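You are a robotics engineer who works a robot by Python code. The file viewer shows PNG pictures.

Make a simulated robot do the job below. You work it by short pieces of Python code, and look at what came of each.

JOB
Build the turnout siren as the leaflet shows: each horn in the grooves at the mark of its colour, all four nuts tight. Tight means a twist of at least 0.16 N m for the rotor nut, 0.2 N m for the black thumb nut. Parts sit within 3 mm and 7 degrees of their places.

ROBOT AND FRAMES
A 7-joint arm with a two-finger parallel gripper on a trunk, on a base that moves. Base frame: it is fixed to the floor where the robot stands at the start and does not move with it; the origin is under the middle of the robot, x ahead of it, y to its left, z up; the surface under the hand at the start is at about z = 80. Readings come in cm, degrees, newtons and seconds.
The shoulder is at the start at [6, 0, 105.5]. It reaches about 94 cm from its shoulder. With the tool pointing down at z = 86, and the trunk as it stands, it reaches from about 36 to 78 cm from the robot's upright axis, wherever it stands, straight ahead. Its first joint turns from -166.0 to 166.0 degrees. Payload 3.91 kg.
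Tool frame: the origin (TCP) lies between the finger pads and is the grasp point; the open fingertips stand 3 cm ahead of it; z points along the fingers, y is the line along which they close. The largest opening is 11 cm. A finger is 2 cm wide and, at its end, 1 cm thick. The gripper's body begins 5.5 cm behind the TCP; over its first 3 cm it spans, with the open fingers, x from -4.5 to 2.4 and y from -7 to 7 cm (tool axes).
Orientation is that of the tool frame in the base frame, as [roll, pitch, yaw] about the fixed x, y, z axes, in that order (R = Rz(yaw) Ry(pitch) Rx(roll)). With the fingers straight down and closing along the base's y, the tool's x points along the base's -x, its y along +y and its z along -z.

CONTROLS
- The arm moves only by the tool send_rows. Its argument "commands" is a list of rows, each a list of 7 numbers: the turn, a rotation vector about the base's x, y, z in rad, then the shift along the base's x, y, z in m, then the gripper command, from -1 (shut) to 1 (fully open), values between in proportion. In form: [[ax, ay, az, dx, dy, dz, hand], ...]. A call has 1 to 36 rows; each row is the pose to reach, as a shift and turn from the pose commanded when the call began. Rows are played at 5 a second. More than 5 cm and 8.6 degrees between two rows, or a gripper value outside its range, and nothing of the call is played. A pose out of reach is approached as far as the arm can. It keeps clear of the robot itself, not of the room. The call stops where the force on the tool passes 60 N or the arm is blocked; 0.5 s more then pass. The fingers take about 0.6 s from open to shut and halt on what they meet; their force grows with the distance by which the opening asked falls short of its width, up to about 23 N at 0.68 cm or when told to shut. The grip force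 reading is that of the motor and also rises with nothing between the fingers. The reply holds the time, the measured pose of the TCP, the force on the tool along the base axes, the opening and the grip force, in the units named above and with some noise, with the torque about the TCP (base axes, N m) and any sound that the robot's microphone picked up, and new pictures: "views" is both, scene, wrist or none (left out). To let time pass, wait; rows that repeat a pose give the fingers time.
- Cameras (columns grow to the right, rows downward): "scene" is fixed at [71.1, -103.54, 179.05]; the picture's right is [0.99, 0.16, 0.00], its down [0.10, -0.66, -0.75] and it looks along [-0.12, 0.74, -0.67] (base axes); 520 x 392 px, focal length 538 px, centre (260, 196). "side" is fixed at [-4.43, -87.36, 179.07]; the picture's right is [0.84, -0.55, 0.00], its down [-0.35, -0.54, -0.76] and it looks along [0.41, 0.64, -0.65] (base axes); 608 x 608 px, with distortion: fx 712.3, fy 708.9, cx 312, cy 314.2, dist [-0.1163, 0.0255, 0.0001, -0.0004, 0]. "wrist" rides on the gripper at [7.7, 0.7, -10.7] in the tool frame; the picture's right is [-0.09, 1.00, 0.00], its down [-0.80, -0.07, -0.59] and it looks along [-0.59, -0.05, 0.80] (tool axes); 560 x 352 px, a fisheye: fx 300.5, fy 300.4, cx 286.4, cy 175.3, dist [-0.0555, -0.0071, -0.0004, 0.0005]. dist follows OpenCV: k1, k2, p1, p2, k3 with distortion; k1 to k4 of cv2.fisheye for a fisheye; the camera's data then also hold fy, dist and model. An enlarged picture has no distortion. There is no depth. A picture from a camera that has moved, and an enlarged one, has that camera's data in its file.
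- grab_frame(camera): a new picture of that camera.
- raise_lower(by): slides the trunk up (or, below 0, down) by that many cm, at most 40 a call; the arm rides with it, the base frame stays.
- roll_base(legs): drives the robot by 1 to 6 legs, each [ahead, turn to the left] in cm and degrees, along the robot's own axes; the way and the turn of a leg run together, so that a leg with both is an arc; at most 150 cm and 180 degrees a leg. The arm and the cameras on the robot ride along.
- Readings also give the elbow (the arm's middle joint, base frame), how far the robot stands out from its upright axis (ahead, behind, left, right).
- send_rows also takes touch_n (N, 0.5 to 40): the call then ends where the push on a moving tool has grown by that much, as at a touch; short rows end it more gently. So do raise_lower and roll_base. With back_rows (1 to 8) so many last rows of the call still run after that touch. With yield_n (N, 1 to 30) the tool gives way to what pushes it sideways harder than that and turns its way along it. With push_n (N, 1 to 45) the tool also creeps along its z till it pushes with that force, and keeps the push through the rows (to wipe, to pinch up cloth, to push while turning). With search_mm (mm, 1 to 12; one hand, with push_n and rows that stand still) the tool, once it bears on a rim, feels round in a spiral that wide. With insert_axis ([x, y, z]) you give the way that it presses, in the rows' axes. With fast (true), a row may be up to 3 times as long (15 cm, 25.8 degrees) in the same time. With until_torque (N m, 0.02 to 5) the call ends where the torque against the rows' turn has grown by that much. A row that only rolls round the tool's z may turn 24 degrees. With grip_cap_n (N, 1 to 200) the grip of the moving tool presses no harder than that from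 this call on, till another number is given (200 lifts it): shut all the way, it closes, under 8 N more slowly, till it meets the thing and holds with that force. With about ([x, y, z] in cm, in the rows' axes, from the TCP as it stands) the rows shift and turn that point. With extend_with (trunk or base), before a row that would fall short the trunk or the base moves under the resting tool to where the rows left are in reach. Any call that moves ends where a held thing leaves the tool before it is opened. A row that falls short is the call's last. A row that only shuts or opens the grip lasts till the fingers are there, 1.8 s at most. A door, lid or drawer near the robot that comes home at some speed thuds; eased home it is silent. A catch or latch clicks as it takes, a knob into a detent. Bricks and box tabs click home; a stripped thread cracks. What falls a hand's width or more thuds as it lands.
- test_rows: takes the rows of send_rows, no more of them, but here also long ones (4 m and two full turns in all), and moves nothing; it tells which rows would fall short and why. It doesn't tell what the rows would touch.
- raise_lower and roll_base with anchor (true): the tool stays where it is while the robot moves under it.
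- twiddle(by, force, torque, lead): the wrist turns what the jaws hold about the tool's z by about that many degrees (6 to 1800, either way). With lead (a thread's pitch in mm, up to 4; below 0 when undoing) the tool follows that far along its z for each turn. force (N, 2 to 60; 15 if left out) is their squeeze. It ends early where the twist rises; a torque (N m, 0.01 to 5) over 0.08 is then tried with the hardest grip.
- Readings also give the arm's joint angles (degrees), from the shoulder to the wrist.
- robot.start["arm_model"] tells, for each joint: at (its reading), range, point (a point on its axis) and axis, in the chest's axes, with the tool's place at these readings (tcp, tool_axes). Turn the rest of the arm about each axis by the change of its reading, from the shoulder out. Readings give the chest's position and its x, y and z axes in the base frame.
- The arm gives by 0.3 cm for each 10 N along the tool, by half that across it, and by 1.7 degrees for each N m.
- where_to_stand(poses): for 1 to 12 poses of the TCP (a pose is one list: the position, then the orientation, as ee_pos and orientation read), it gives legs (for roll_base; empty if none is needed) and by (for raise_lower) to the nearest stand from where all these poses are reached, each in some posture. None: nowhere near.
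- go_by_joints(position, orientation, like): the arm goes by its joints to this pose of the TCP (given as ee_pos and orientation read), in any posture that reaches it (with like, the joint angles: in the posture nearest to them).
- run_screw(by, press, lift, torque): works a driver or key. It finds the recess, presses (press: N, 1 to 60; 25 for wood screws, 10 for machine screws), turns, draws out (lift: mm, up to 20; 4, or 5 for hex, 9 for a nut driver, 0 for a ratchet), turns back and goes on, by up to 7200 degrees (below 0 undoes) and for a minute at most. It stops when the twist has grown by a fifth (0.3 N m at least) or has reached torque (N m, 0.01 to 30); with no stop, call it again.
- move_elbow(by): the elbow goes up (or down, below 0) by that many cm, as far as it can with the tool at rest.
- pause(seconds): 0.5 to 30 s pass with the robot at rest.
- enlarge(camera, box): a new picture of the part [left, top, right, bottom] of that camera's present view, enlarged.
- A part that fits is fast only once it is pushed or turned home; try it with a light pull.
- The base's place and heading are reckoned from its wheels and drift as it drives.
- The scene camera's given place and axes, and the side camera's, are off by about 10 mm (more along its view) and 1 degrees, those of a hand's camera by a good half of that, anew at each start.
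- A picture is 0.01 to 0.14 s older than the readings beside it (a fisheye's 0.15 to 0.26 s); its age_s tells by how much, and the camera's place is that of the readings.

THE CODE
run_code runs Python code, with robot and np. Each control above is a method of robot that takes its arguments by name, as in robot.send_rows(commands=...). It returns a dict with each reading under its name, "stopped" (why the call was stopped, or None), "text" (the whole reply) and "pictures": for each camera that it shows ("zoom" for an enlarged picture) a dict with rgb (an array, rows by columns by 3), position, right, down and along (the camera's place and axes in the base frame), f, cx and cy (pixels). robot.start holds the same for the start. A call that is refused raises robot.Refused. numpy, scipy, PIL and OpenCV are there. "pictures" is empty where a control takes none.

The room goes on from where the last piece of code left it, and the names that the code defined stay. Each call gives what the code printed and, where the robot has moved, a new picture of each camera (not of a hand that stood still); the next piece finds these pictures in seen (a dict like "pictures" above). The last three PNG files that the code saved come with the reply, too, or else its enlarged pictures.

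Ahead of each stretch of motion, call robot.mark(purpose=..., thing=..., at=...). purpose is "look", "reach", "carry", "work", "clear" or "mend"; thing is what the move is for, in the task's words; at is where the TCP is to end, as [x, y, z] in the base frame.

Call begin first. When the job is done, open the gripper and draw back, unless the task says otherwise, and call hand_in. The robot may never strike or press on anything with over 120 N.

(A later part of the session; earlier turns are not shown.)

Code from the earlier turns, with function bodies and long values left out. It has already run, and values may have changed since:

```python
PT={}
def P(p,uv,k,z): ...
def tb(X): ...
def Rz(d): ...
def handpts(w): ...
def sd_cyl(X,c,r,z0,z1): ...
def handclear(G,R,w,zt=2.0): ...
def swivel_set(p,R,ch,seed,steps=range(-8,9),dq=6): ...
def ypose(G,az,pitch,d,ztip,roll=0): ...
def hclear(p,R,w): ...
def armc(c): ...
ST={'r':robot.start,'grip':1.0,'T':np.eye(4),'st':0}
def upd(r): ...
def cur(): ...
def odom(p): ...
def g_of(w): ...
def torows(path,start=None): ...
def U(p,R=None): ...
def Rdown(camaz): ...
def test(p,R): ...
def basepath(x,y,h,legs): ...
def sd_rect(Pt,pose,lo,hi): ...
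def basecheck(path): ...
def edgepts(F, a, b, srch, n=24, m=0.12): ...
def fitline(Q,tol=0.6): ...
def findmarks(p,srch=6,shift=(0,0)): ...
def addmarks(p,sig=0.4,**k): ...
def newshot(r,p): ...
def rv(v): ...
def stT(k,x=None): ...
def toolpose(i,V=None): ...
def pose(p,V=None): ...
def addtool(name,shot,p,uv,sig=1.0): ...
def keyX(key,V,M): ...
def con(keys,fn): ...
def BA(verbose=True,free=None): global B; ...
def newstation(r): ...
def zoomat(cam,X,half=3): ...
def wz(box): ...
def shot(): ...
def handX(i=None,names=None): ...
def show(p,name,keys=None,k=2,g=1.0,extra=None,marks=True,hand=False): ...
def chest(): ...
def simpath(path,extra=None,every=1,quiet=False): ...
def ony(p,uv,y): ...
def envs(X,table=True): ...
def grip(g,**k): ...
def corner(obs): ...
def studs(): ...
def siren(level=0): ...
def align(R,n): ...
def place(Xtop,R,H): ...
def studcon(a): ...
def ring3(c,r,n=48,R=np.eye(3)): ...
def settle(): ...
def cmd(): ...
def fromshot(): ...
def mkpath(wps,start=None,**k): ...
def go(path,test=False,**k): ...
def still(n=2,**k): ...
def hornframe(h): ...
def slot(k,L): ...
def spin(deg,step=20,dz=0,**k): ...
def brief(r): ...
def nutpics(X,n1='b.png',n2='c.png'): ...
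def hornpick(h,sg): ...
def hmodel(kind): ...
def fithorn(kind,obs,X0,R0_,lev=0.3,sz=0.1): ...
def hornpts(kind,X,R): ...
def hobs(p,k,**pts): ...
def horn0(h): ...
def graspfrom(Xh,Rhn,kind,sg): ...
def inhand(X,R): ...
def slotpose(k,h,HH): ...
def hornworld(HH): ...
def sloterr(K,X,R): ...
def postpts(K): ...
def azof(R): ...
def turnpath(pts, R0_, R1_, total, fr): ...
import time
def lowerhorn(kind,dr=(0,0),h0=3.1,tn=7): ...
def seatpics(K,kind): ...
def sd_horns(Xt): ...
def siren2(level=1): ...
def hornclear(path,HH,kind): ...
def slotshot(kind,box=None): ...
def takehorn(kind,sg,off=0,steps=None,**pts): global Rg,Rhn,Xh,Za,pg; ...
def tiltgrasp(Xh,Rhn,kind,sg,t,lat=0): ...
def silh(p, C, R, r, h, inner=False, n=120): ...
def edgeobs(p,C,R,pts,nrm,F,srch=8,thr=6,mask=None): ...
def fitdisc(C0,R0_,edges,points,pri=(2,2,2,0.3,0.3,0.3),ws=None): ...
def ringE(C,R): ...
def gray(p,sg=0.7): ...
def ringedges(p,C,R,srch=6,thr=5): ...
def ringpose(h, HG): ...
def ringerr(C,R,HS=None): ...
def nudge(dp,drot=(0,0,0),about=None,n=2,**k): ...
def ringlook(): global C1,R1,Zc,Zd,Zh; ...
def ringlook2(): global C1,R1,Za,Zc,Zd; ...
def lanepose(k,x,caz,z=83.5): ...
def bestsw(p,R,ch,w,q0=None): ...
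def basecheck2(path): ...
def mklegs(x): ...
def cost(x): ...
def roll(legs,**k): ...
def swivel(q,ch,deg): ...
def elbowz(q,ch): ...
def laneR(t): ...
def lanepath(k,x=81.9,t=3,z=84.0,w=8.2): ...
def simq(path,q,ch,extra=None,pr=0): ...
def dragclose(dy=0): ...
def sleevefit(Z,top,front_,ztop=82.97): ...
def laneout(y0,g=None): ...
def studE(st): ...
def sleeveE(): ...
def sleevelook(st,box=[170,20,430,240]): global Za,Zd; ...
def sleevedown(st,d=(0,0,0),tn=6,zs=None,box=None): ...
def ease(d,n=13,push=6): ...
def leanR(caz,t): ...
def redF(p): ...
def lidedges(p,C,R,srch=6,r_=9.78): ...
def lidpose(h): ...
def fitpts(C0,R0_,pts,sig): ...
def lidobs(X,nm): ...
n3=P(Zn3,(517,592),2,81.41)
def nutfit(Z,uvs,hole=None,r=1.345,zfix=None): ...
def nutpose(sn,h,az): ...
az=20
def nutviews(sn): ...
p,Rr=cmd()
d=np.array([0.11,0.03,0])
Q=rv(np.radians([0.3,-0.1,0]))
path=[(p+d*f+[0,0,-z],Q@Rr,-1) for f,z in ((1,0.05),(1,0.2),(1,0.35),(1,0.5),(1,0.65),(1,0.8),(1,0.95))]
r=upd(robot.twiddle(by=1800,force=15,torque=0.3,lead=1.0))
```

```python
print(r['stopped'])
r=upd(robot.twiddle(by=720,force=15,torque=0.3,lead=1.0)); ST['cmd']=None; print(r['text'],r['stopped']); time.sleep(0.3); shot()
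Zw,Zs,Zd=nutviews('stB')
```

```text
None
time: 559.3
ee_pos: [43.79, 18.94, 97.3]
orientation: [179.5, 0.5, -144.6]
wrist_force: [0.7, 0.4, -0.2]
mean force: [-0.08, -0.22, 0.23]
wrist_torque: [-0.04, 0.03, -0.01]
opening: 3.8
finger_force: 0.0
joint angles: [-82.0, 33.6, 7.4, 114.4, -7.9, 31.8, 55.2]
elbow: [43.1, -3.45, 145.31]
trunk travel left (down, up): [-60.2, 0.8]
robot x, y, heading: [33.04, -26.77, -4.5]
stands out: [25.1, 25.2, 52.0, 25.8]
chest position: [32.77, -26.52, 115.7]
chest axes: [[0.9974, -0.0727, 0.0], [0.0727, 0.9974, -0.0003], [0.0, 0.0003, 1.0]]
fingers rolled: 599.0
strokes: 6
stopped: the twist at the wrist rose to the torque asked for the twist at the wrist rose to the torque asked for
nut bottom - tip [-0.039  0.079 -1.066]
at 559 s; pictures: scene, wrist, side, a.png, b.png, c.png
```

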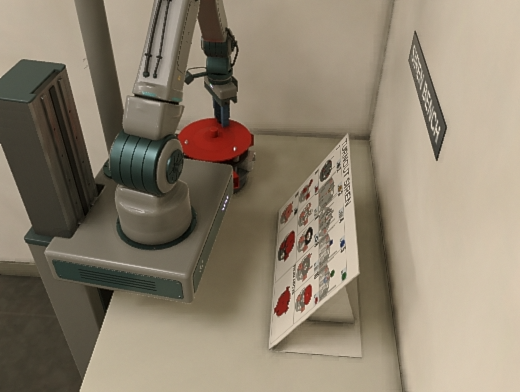

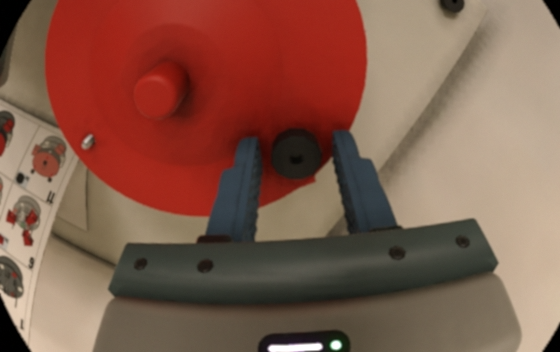

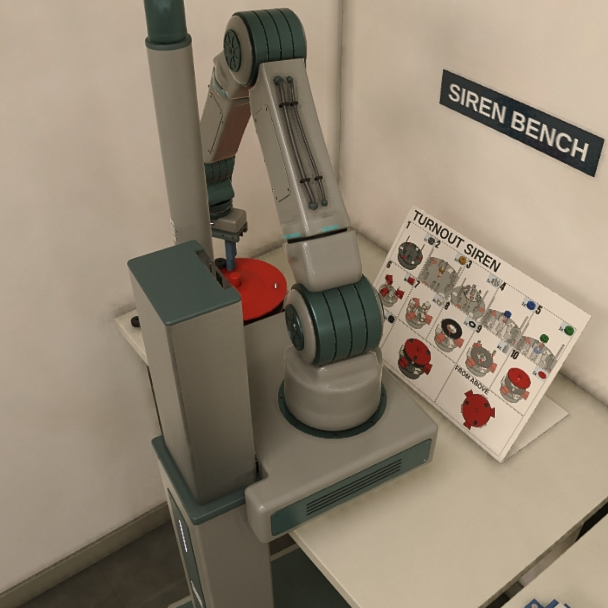

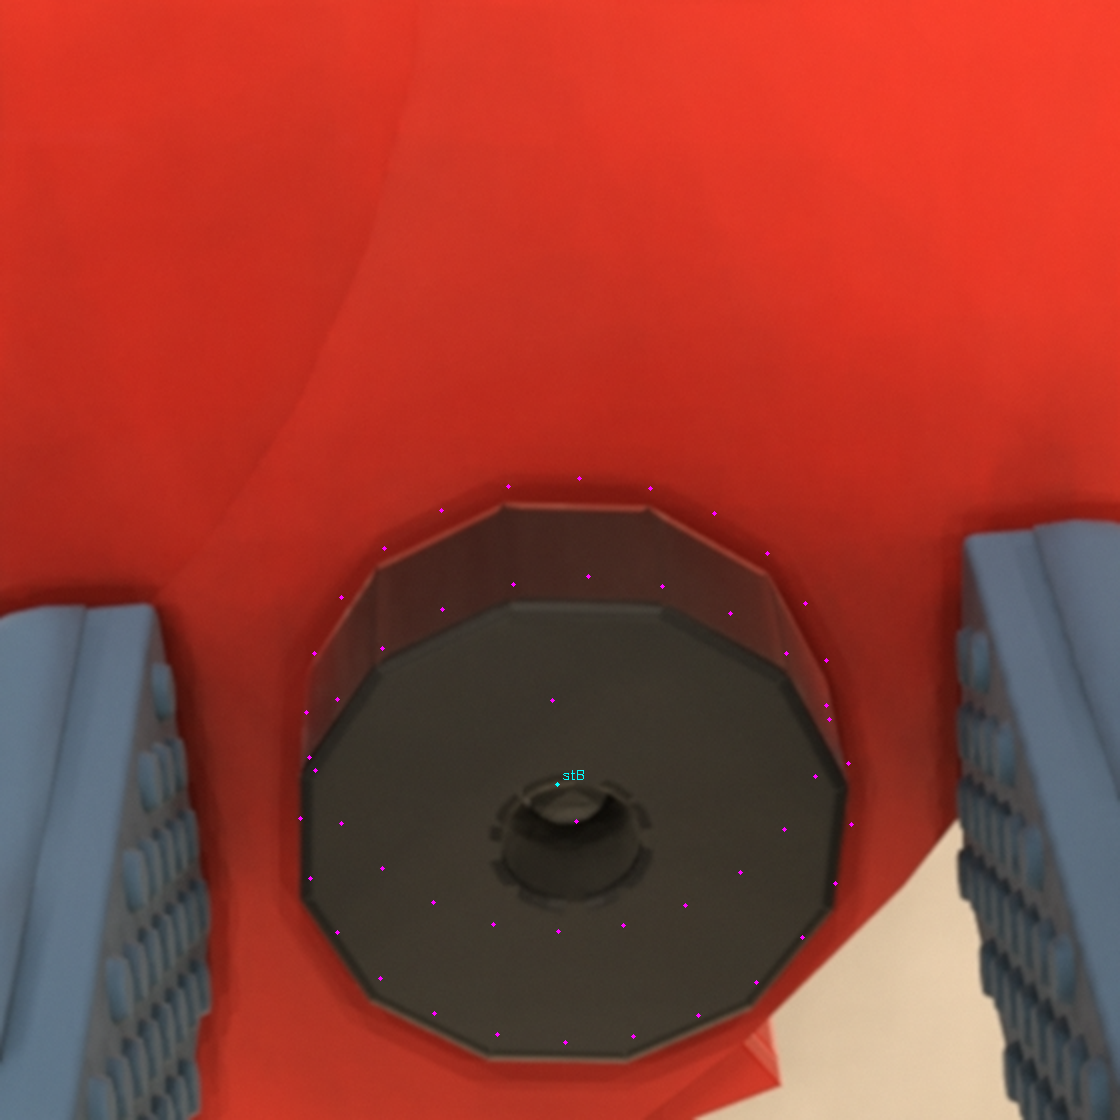

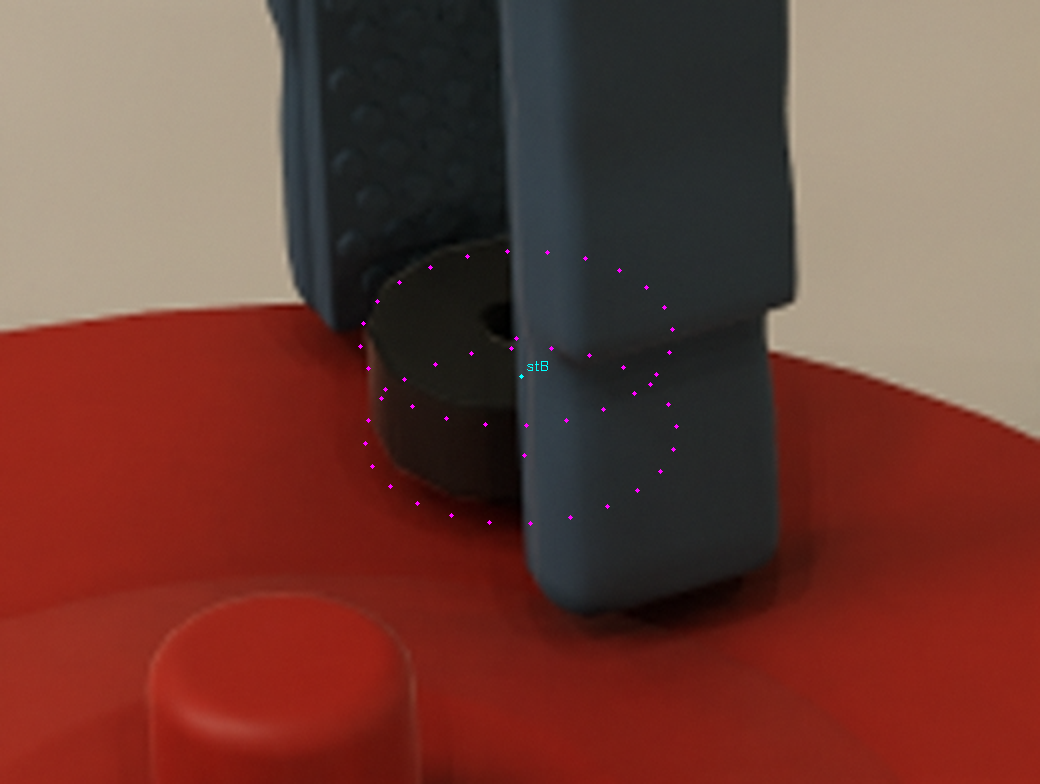

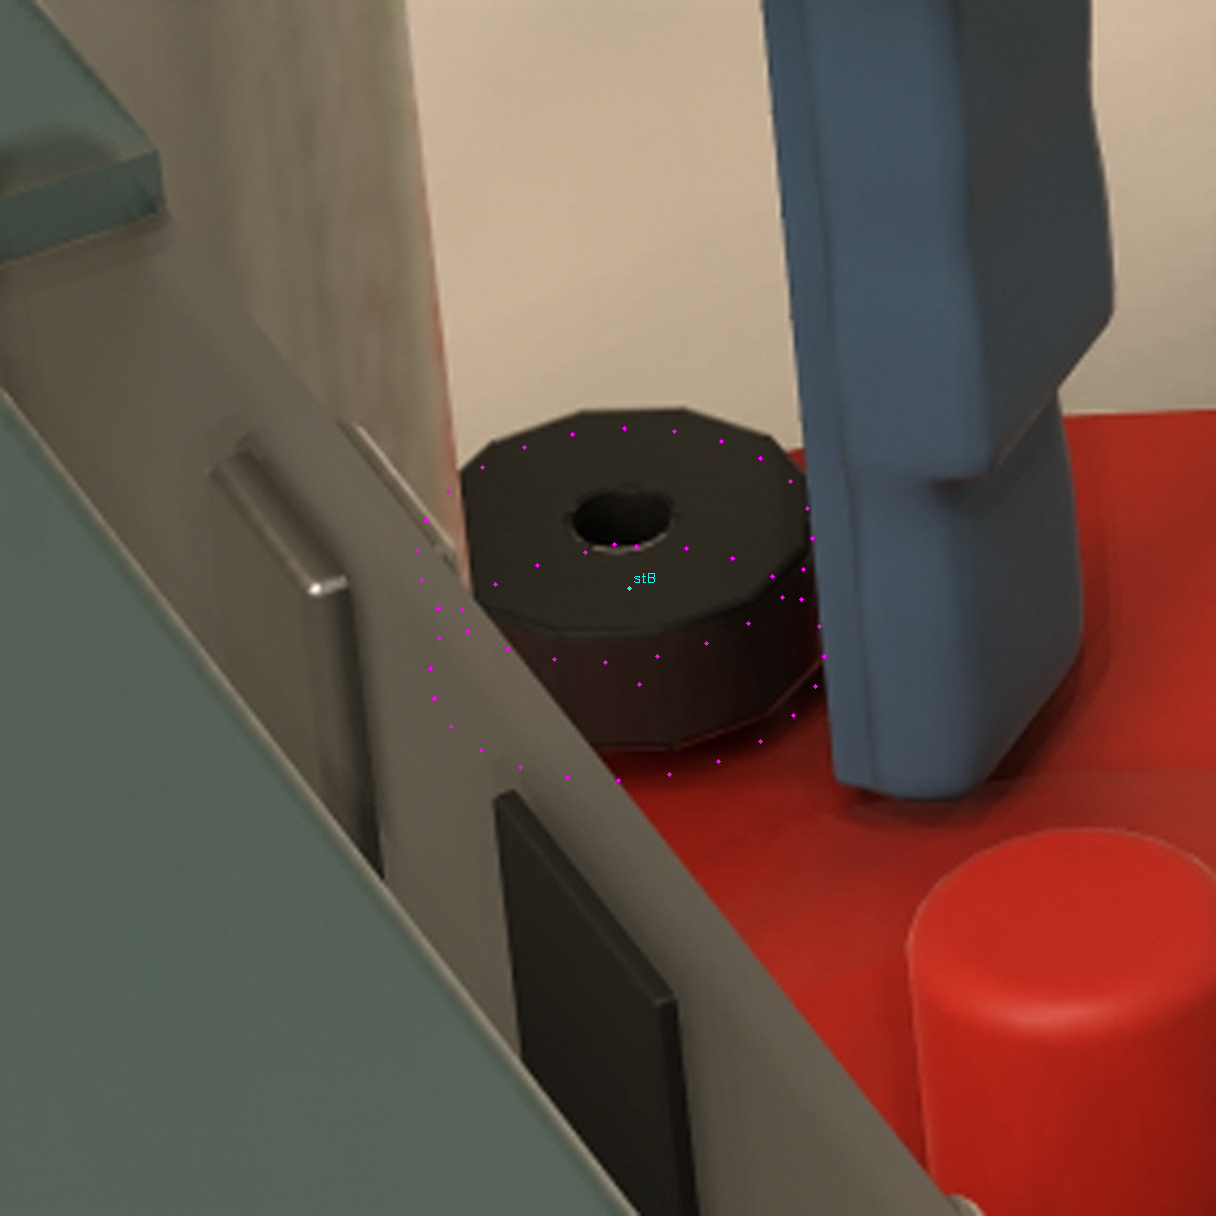

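```python
def lidobs2(X,nm):
    D=lidobs(X,nm)
    for sn in DONE: D['nut'+sn]=sd_cyl(X,tb(PT[sn]),1.35,93.9,95.35)
    for sn in ('stA','stB','stC'): D[sn]=sd_cyl(X,tb(PT[sn]),0.3,93.9,94.8)
    return D
DONE=['stB']
p0,R0_=cur(); AZ=-70; gw=g_of(3.85)
pg=np.r_[n3[:2],83.55]; hov=pg+[0.05,-0.6,4.0]
wps=turnpath([p0+[0,0,3.2],0.5*(p0+hov)*[1,1,0]+[0,0,99.5],hov*[1,1,0]+[0.8,-1.2,94],hov],R0_,Rdown(AZ),AZ-azof(R0_),[0,0.55,1,1])
path=mkpath(wps,g0=gw,v=3.8,blend=2.5); print(len(path),azof(R0_))
q0=np.array(ST['r']['joint angles']); q1,w=simq(path,q0,chest(),lidobs2,pr=1); print(w)
print(simq([(pg,Rdown(AZ),gw)],q1,chest(),lidobs2))
```

```text
15 -143.60305940188113
0 [44.6 15.8 98. ] [-82.  33.   8. 114.  -8.  33.  55.] [('fing-nutstB', 0.51), ('fing-dome', 0.98), ('fing-lid', 1.08)]
1 [44.5 15.9 99.9] [-81.  31.   8. 114.  -7.  35.  54.] [('fing-nutstB', 1.63), ('fing-stB', 2.59), ('fing-dome', 2.92)]
2 [ 43.3  16.6 100.3] [-82.  31.  10. 113.  -9.  37.  51.] [('fing-nutstB', 1.95), ('fing-stB', 2.51), ('fing-lid', 3.39)]
3 [ 41.8  17.5 100.1] [-82.  32.  12. 111. -10.  37.  47.] [('fing-nutstB', 1.77), ('fing-stB', 2.33), ('fing-lid', 3.21)]
4 [ 40.4  18.3 100. ] [-83.  33.  14. 110. -12.  38.  42.] [('fing-nutstB', 1.72), ('fing-stB', 2.74), ('fing-lid', 3.04)]
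5 [38.9 19.1 99.8] [-83.  34.  16. 108. -14.  39.  38.] [('fing-nutstB', 2.74), ('fing-lid', 2.86), ('fing-stB', 3.92)]
6 [37.5 20.  99.6] [-83.  36.  17. 107. -15.  40.  34.] [('fing-lid', 2.75), ('fing-nutstB', 4.12), ('fing-stB', 5.29)]
7 [35.9 20.8 98.9] [-84.  37.  19. 105. -17.  40.  30.] [('fing-lid', 2.97), ('fing-nutstB', 5.62), ('fing-horn2', 6.35)]
8 [34.3 21.5 97.7] [-85.  40.  20. 103. -20.  40.  26.] [('fing-lid', 3.87), ('fing-horn2', 5.79), ('body-lwall', 6.01)]
9 [32.7 22.3 96.5] [-86.  42.  21. 101. -22.  40.  22.] [('body-lwall', 5.42), ('fore-lwall', 5.48), ('fing-lid', 5.49)]
10 [31.  23.  95.3] [-88.  45.  22.  99. -25.  40.  17.] [('body-lwall', 4.47), ('fore-lwall', 4.55), ('j7-lwall', 5.19)]
11 [29.5 23.8 93.8] [-89.  48.  23.  97. -27.  41.  14.] [('body-lwall', 3.62), ('fore-lwall', 3.67), ('j7-lwall', 4.37)]
12 [29.  24.5 90.4] [-90.  52.  22.  95. -28.  38.  14.] [('fore-lwall', 2.9), ('body-lwall', 2.9), ('j7-lwall', 3.63)]
13 [28.8 24.9 88.3] [-91.  55.  21.  93. -29.  37.  15.] [('fore-lwall', 2.46), ('body-lwall', 2.48), ('j7-lwall', 3.19)]
14 [28.7 25.  87.6] [-92.  56.  21.  93. -29.  37.  15.] [('fore-lwall', 2.31), ('body-lwall', 2.34), ('j7-lwall', 3.05)]
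[('fing-nutstB', 0.51), ('fing-dome', 0.98), ('fing-lid', 1.08), ('fing-stB', 1.57)]
(array([-92.749,  61.   ,  19.261,  89.689, -30.526,  34.611,  15.079]), [('fore-lwall', 1.69), ('body-lwall', 1.74), ('j7-lwall', 2.44), ('fing-lwall', 4.4)])
at 559 s; pictures: none, as the robot has not moved
```

```python
robot.mark(purpose='reach',thing='black thumb nut',at=[float(v) for v in pg])
r=go(path); r=settle()
Zn=zoomat('wrist',ring3(n3,1.4),14); show(Zn,'a.png',keys=['nut3'],k=2,marks=False,extra=np.vstack([ring3(n3,1.345,24),n3]))
print(simq([(pg,Rdown(AZ),gw)],np.array(ST['r']['joint angles']),chest(),lidobs2))
print(cur()[0],cmd()[0],toolpose(ST['shot'])[0])
```

```text
t 562.7 | tcp(table) [28.669 25.117 87.292] err [-0.027  0.071 -0.258] [-0.19 -0.05  0.2 ] | F [-1.1, -0.4, 0.2] open 3.8 0.0 | q [-91.7, 56.2, 20.7, 92.6, -29.3, 36.9, 14.4] 0.8
(array([-92.8  ,  60.987,  19.194,  89.687, -30.427,  34.589,  15.009]), [('fore-lwall', 1.7), ('body-lwall', 1.74), ('j7-lwall', 2.44), ('fing-lwall', 4.4)])
[26.668 27.233 87.322] [26.685 27.172 87.55 ] [26.702 27.219 87.4  ]
at 563 s; pictures: scene, wrist, side, a.png
```

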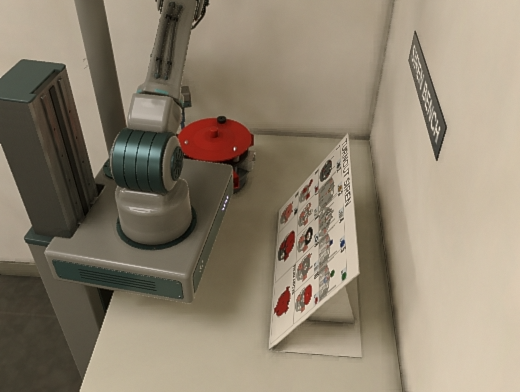

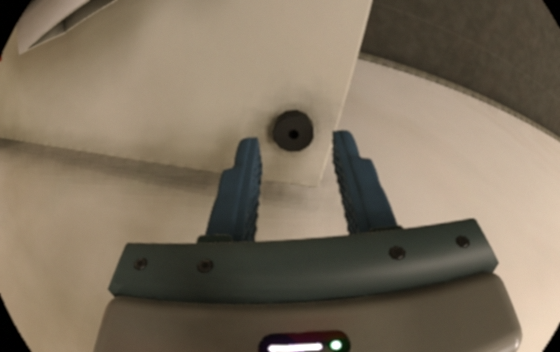

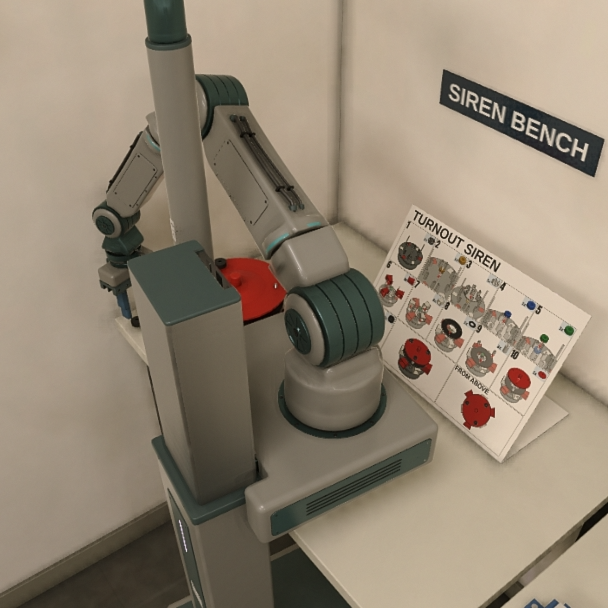

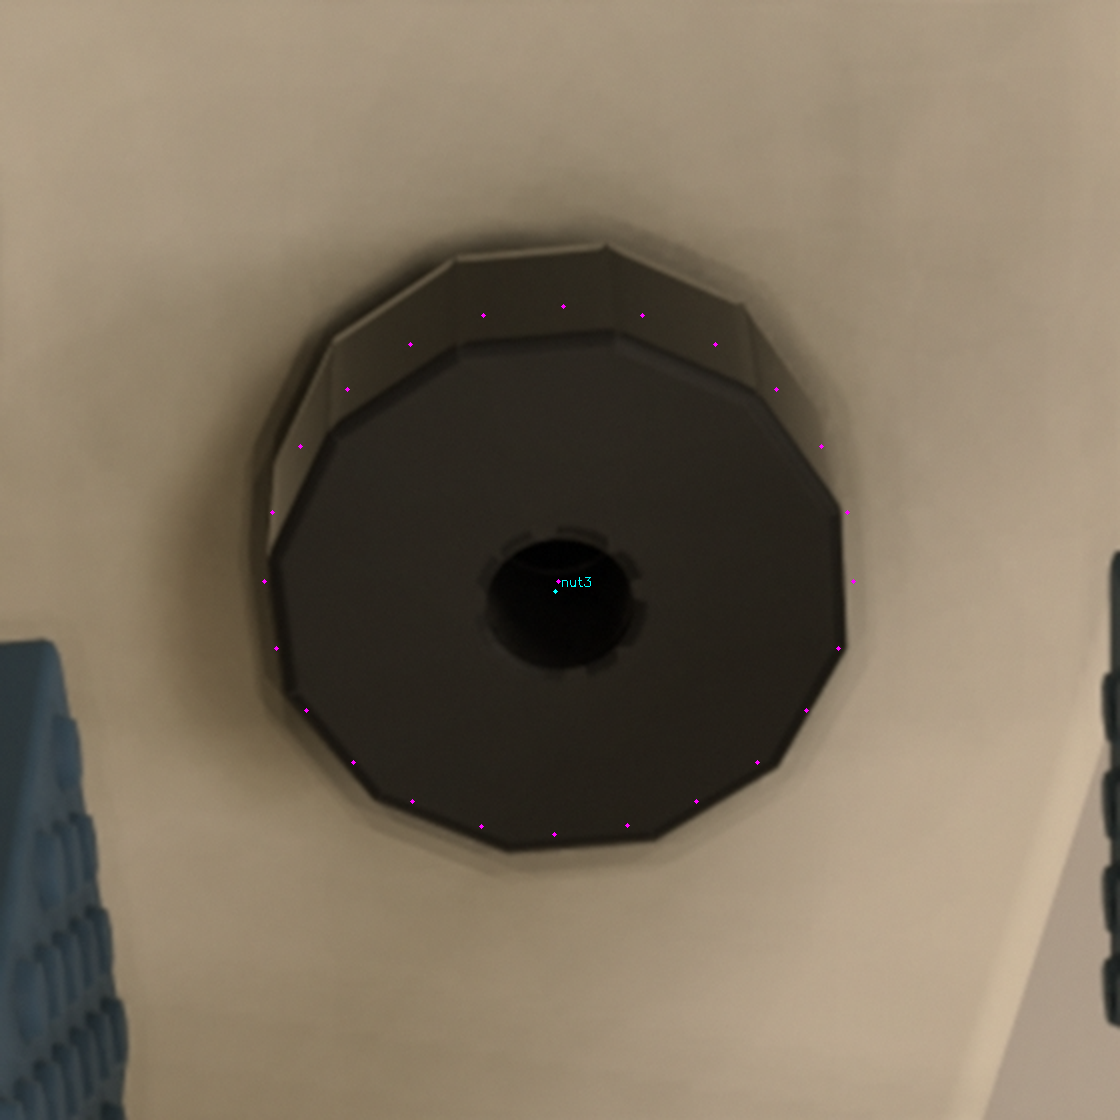

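```python
n3b=P(Zn,(559,603),2,81.41); print(n3b-n3)
tp=toolpose(ST['shot'])[0]; pc,Rc_=cmd()
d=np.r_[n3b[:2],83.5]-tp+[0,-0.08,0]; print(d)
path=mkpath([(pc+d*[1,1,0.55],Rc_,None),(pc+d,Rc_,None)],v=1.5,blend=0.8,ease=1.5)
r=go(path,touch_n=6); time.sleep(0.3); shot()
Zn=wz([235,105,365,220]); tp=toolpose(ST['shot'])[0]; show(Zn,'a.png',keys=[],k=2,marks=False,extra=np.vstack([ring3(np.r_[tp[:2],81.41],1.345,24),np.r_[tp[:2],81.41]]))
print(tp-n3b)
Zd=zoomat('side',np.array([n3-[0,0,1.4],n3+[0,0,3]]),14); show(Zd,'b.png',keys=['nut3'],k=2,marks=False,extra=handpts(3.8)[::2]@toolpose(ST['shot'])[1].T+tp)
```

```text
[-0.035  0.109  0.   ]
[-0.103  0.582 -3.9  ]
t 565.3 | tcp(table) [28.711 25.505 83.602] err [ 0.087 -0.121 -0.047] [-0.19 -0.05  0.3 ] | F [0.3, 0.2, -0.2] open 3.8 0.1 | q [-92.9, 60.9, 19.2, 89.8, -30.4, 34.6, 14.8] 0.8
[ 0.019 -0.159  2.227]
at 565 s; pictures: scene, wrist, side, a.png, b.png
```

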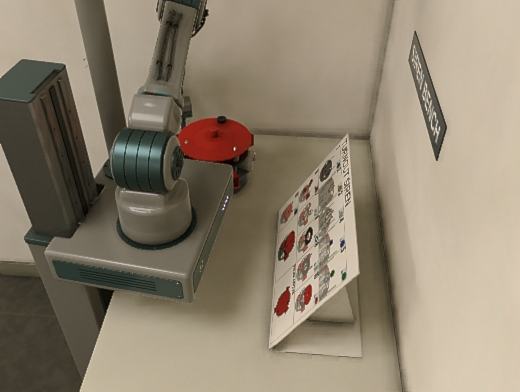

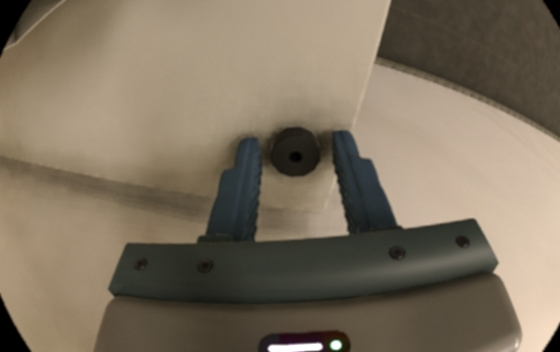

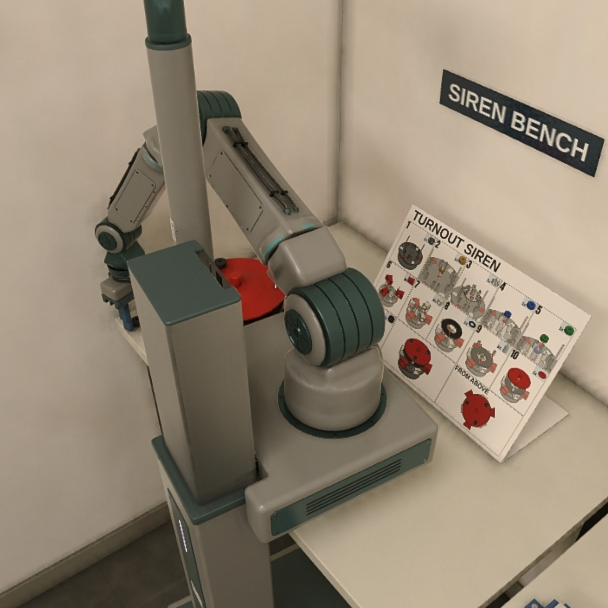

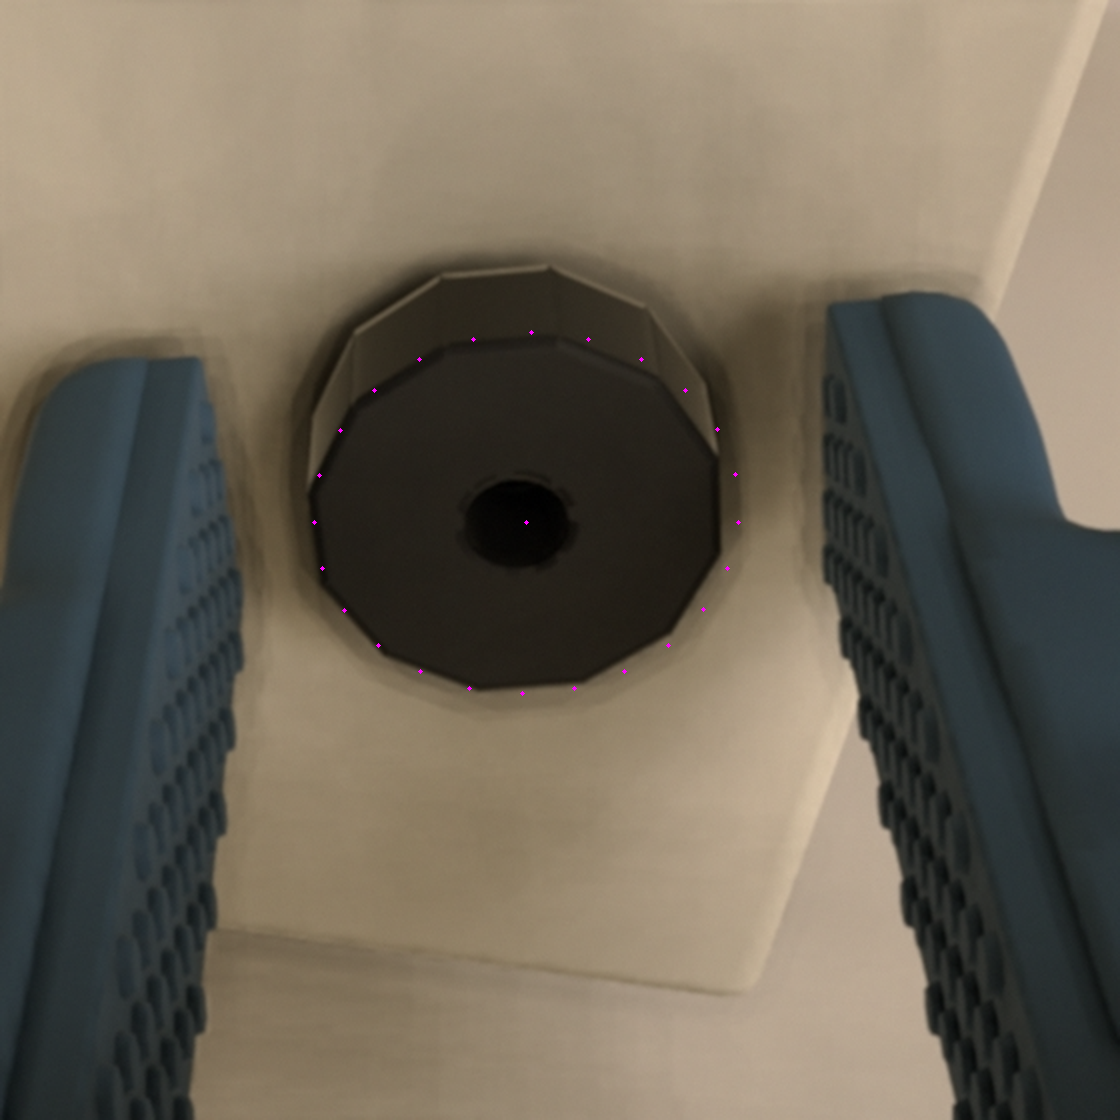

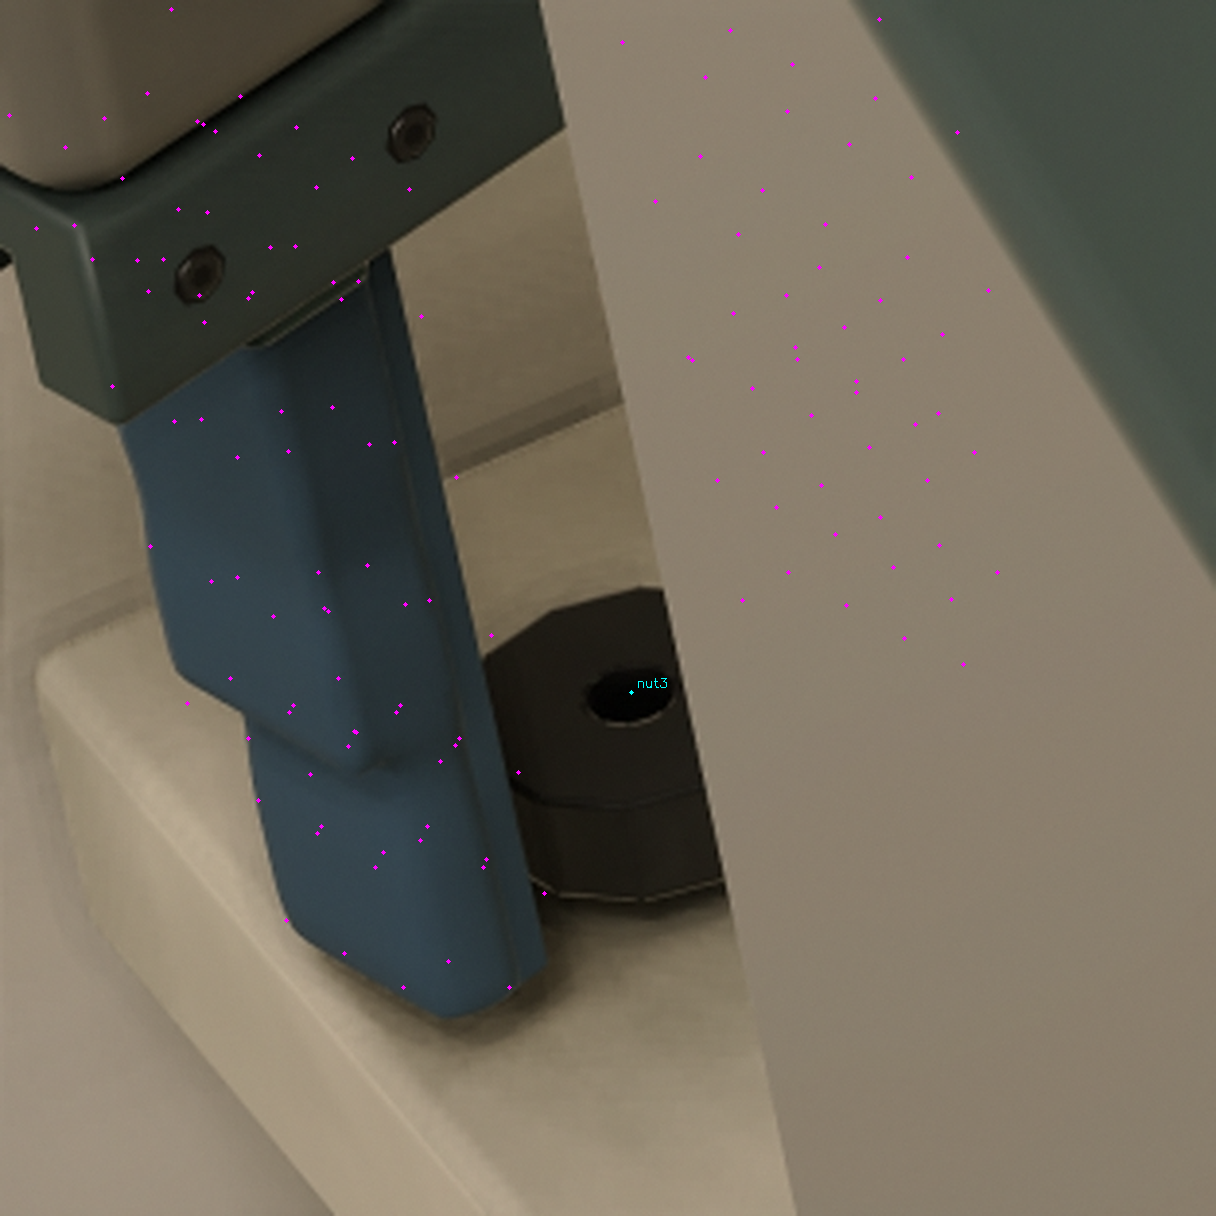

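```python
r=grip(-1); time.sleep(0.3); shot()
Zn=wz([235,105,365,220]); tp=toolpose(ST['shot'])[0]; show(Zn,'a.png',keys=[],k=2,marks=False,extra=np.vstack([ring3(np.r_[tp[:2],81.41],1.345,24),np.r_[tp[:2],81.41]]))
print(tp)
```

```text
t 565.9 None open 2.49 22.9 F [0.3, -0.9, 0.3] [28.712 25.525 83.572] []
[26.613 27.74  83.61 ]
at 566 s; pictures: scene, wrist, side, a.png
```

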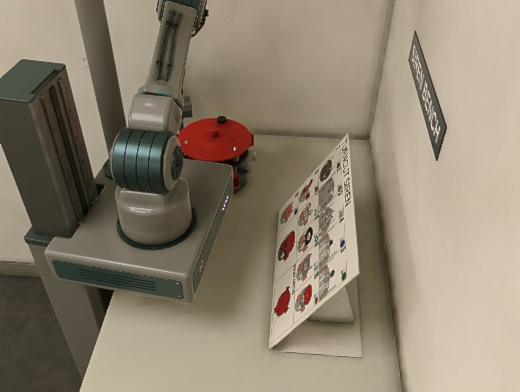

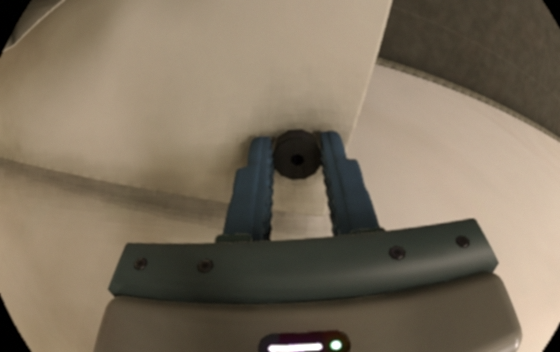

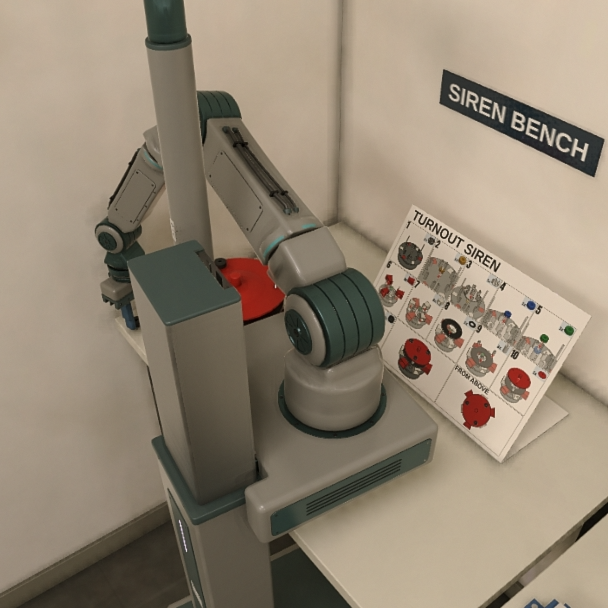

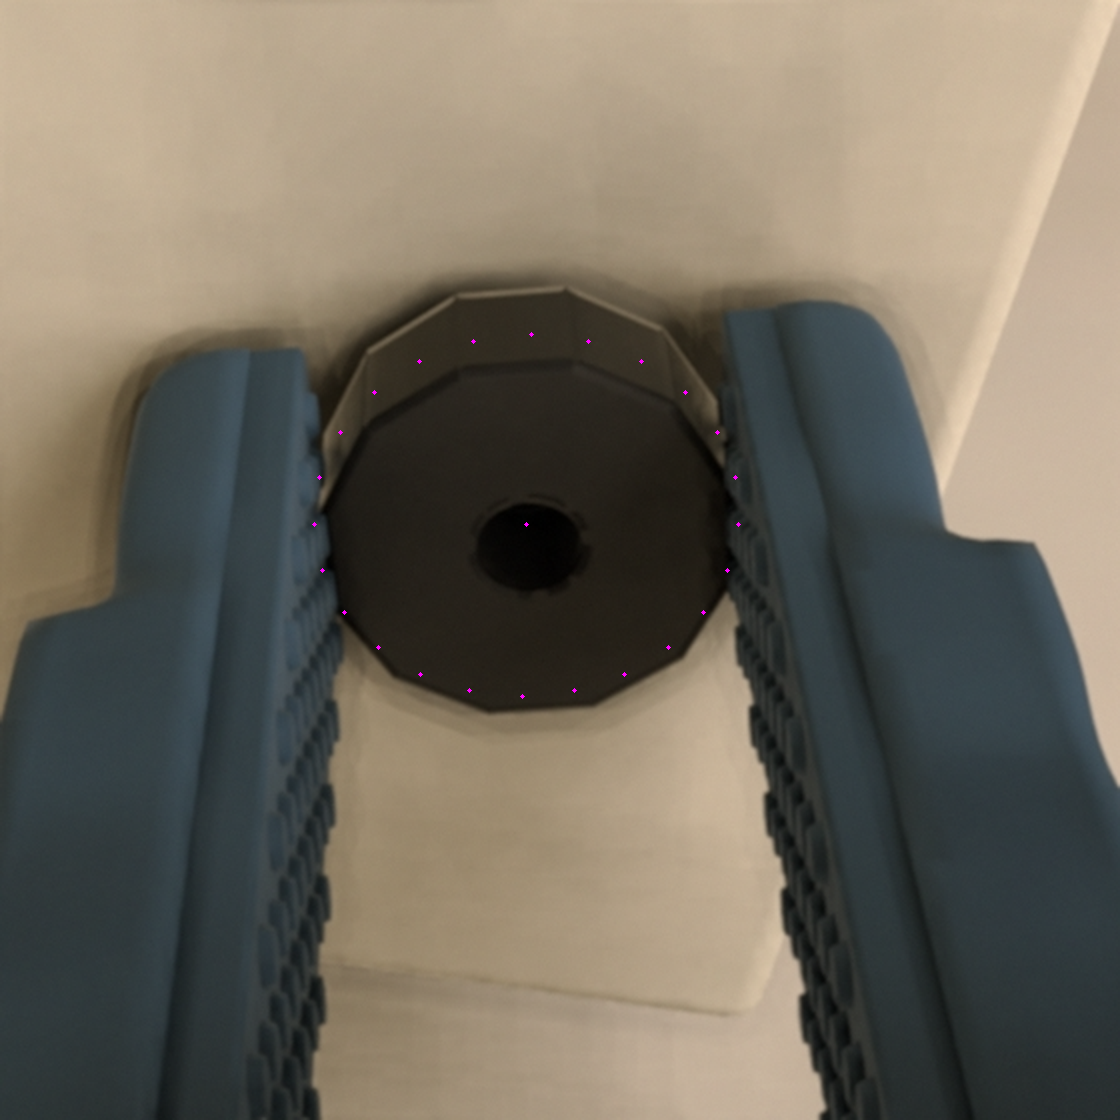

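```python
hn=P(Zn,(529,547),2,81.41); HNUT=inhand(hn,Rz(0)); HNUT=(HNUT[0],np.eye(3))
nutfit(Zn,[(398,677),(490,713),(594,706),(682,658)],(529,547))
Zd=zoomat('side',np.array([n3-[0,0,1.4],n3+[0,0,3]]),14); show(Zd,'b.png',keys=['nut3'],k=2,marks=False,hand=True)
p0,R0_=cmd(); az=10; ph,Rh_=nutpose('stC',0.75,az)
wps=turnpath([p0+[0.2,-1.0,7],p0*[1,1,0]+[4.5,-5,100.0],0.38*p0*[1,1,0]+0.62*ph*[1,1,0]+[0,0,103.8],ph+[-1.0,1.0,4.2],ph+[0,0,1.3],ph],R0_,Rh_,az-azof(R0_),[0,0.3,0.65,0.95,1,1])
path=mkpath(wps,v=4.0,blend=2.5); print(len(path))
q0=np.array(ST['r']['joint angles']); print(simq(path,q0,chest(),lidobs2,pr=1))
```

```text
in hand [-0.176  0.008  2.2  ] [-179.94   -0.07  -69.66]
nut top [26.509 27.991 81.266] vertex az 4.9 rms 0.3 in tool [-0.275  0.012  2.344]
16
0 [28.6 25.5 84.4] [-93.  60.  19.  90. -30.  35.  15.] [('fore-lwall', 1.82), ('body-lwall', 1.86), ('j7-lwall', 2.57)]
1 [28.7 25.2 86.6] [-92.  57.  20.  92. -29.  36.  15.] [('fore-lwall', 2.15), ('body-lwall', 2.18), ('j7-lwall', 2.9)]
2 [28.8 24.6 90.3] [-91.  52.  22.  95. -28.  39.  14.] [('fore-lwall', 2.77), ('body-lwall', 2.77), ('j7-lwall', 3.5)]
3 [29.9 23.4 93.3] [-87.  48.  25.  98. -29.  40.   8.] [('body-lwall', 3.95), ('fore-lwall', 3.97), ('j7-lwall', 4.7)]
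4 [31.1 22.1 96.1] [-83.  44.  28. 101. -30.  42.   0.] [('fore-lwall', 5.28), ('body-lwall', 5.29), ('j7-lwall', 6.0)]
5 [32.3 20.8 98.9] [-79.  41.  32. 104. -30.  44.  -8.] [('body-lwall', 6.22), ('fing-lid', 6.33), ('fore-lwall', 6.62)]
6 [ 34.2  19.  100.6] [-74.  37.  35. 108. -30.  44. -16.] [('fing-lid', 5.05), ('body-lwall', 7.7), ('fing-horn2', 8.26)]
7 [ 36.5  16.8 101.6] [-68.  34.  38. 112. -30.  43. -25.] [('fing-lid', 4.68), ('fing-nutstB', 6.34), ('fing-stB', 7.52)]
8 [ 38.8  14.7 102.6] [-62.  32.  41. 116. -30.  43. -34.] [('fing-nutstB', 5.23), ('fing-lid', 5.66), ('fing-knob', 5.81)]
9 [ 41.1  12.6 103.5] [-56.  29.  44. 120. -30.  43. -44.] [('fing-knob', 3.34), ('fing-nutstB', 5.58), ('fing-dome', 6.04)]
10 [ 43.3  10.4 103.7] [-49.  27.  47. 123. -30.  41. -54.] [('fing-knob', 2.4), ('fing-dome', 5.75), ('fing-nutstB', 6.21)]
11 [ 45.5   8.2 103.6] [-43.  26.  49. 126. -31.  40. -64.] [('fing-knob', 2.26), ('fing-dome', 5.61), ('fing-lid', 6.66)]
12 [ 47.6   6.  103.4] [-36.  25.  52. 129. -32.  39. -74.] [('fing-knob', 3.06), ('fing-stC', 5.79), ('fing-dome', 5.85)]
13 [ 49.3   4.2 101.9] [-33.  26.  51. 132. -35.  36. -80.] [('fing-stC', 4.13), ('fing-knob', 4.55), ('fing-lid', 5.03)]
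14 [49.8  3.7 99.9] [-35.  28.  48. 133. -40.  34. -79.] [('fing-stC', 2.06), ('fing-lid', 2.96), ('fing-knob', 4.97)]
15 [49.8  3.6 99.1] [-36.  29.  47. 133. -41.  33. -78.] [('fing-stC', 1.34), ('fing-lid', 2.24), ('fing-knob', 4.93)]
(array([-35.972,  29.207,  46.65 , 133.326, -41.216,  32.584, -78.016]), [('fing-stC', 1.34), ('fore-lwall', 1.82), ('body-lwall', 1.86), ('fing-lid', 2.24)])
at 566 s; pictures: b.png
```

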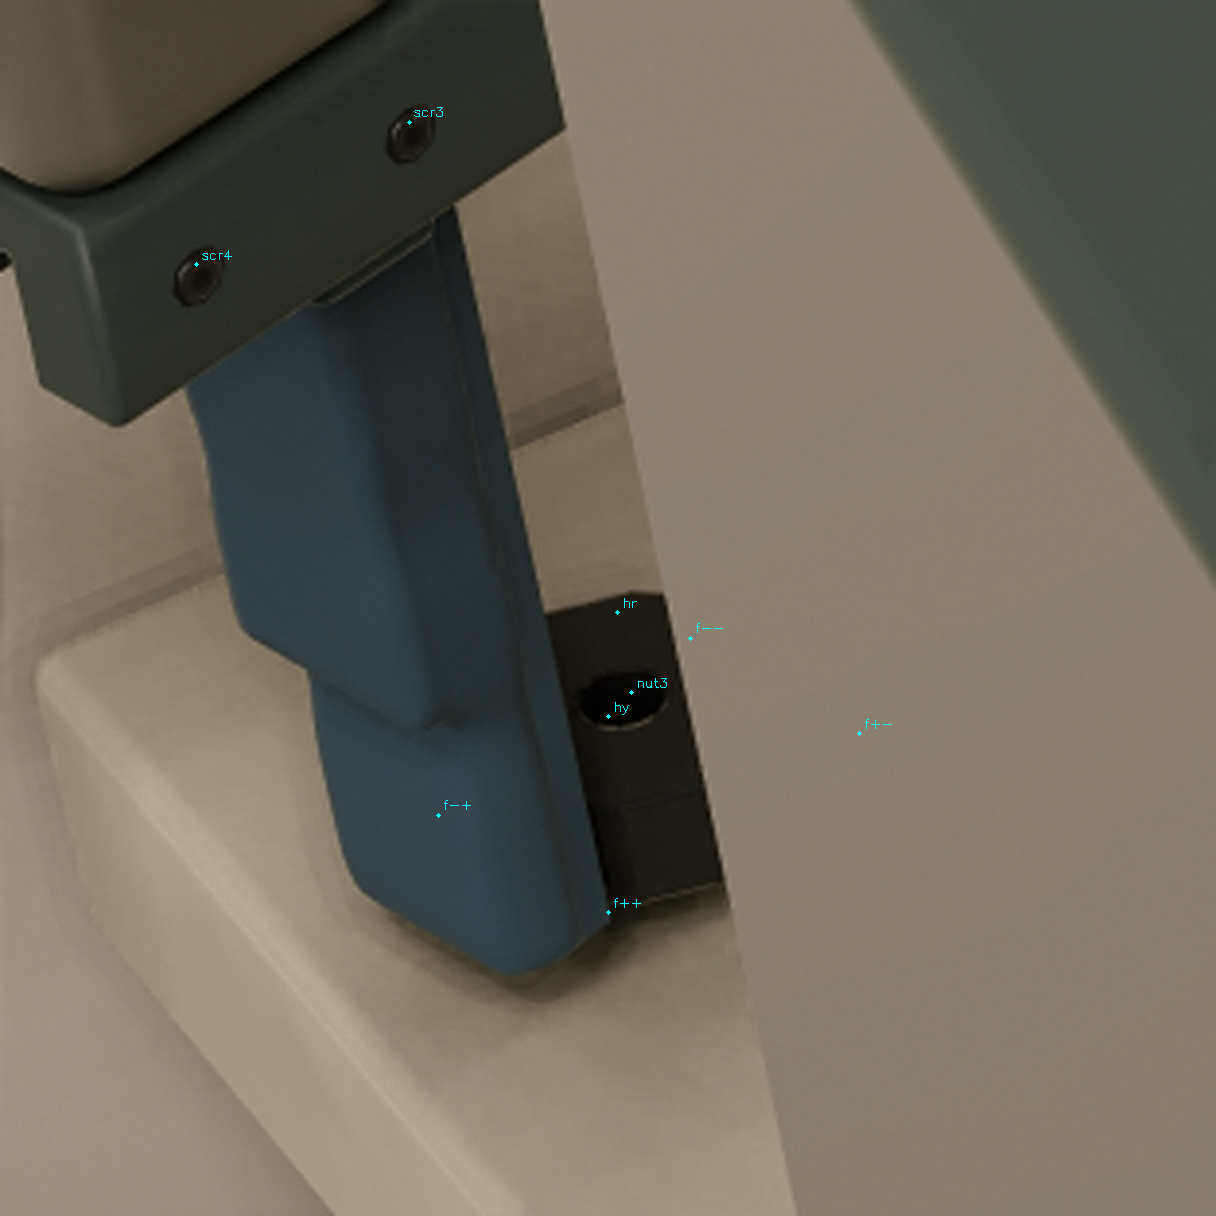

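```python
robot.mark(purpose='carry',thing='black thumb nut',at=[float(v) for v in nutpose('stC',-0.4,az)[0]])
r=go(path); r=settle()
Zw,Zs,Zd=nutviews('stC')
```

```text
t 569.6 | tcp(table) [49.798  3.686 99.086] err [-0.02   0.05  -0.058] [ 0.31 -0.03  0.1 ] | F [0.0, -0.4, -0.4] open 2.49 23.2 | q [-36.1, 29.1, 46.6, 133.4, -41.4, 32.3, -77.9] 0.8
nut bottom - tip [0.033 0.113 0.702]
at 570 s; pictures: scene, wrist, side, a.png, b.png, c.png
```

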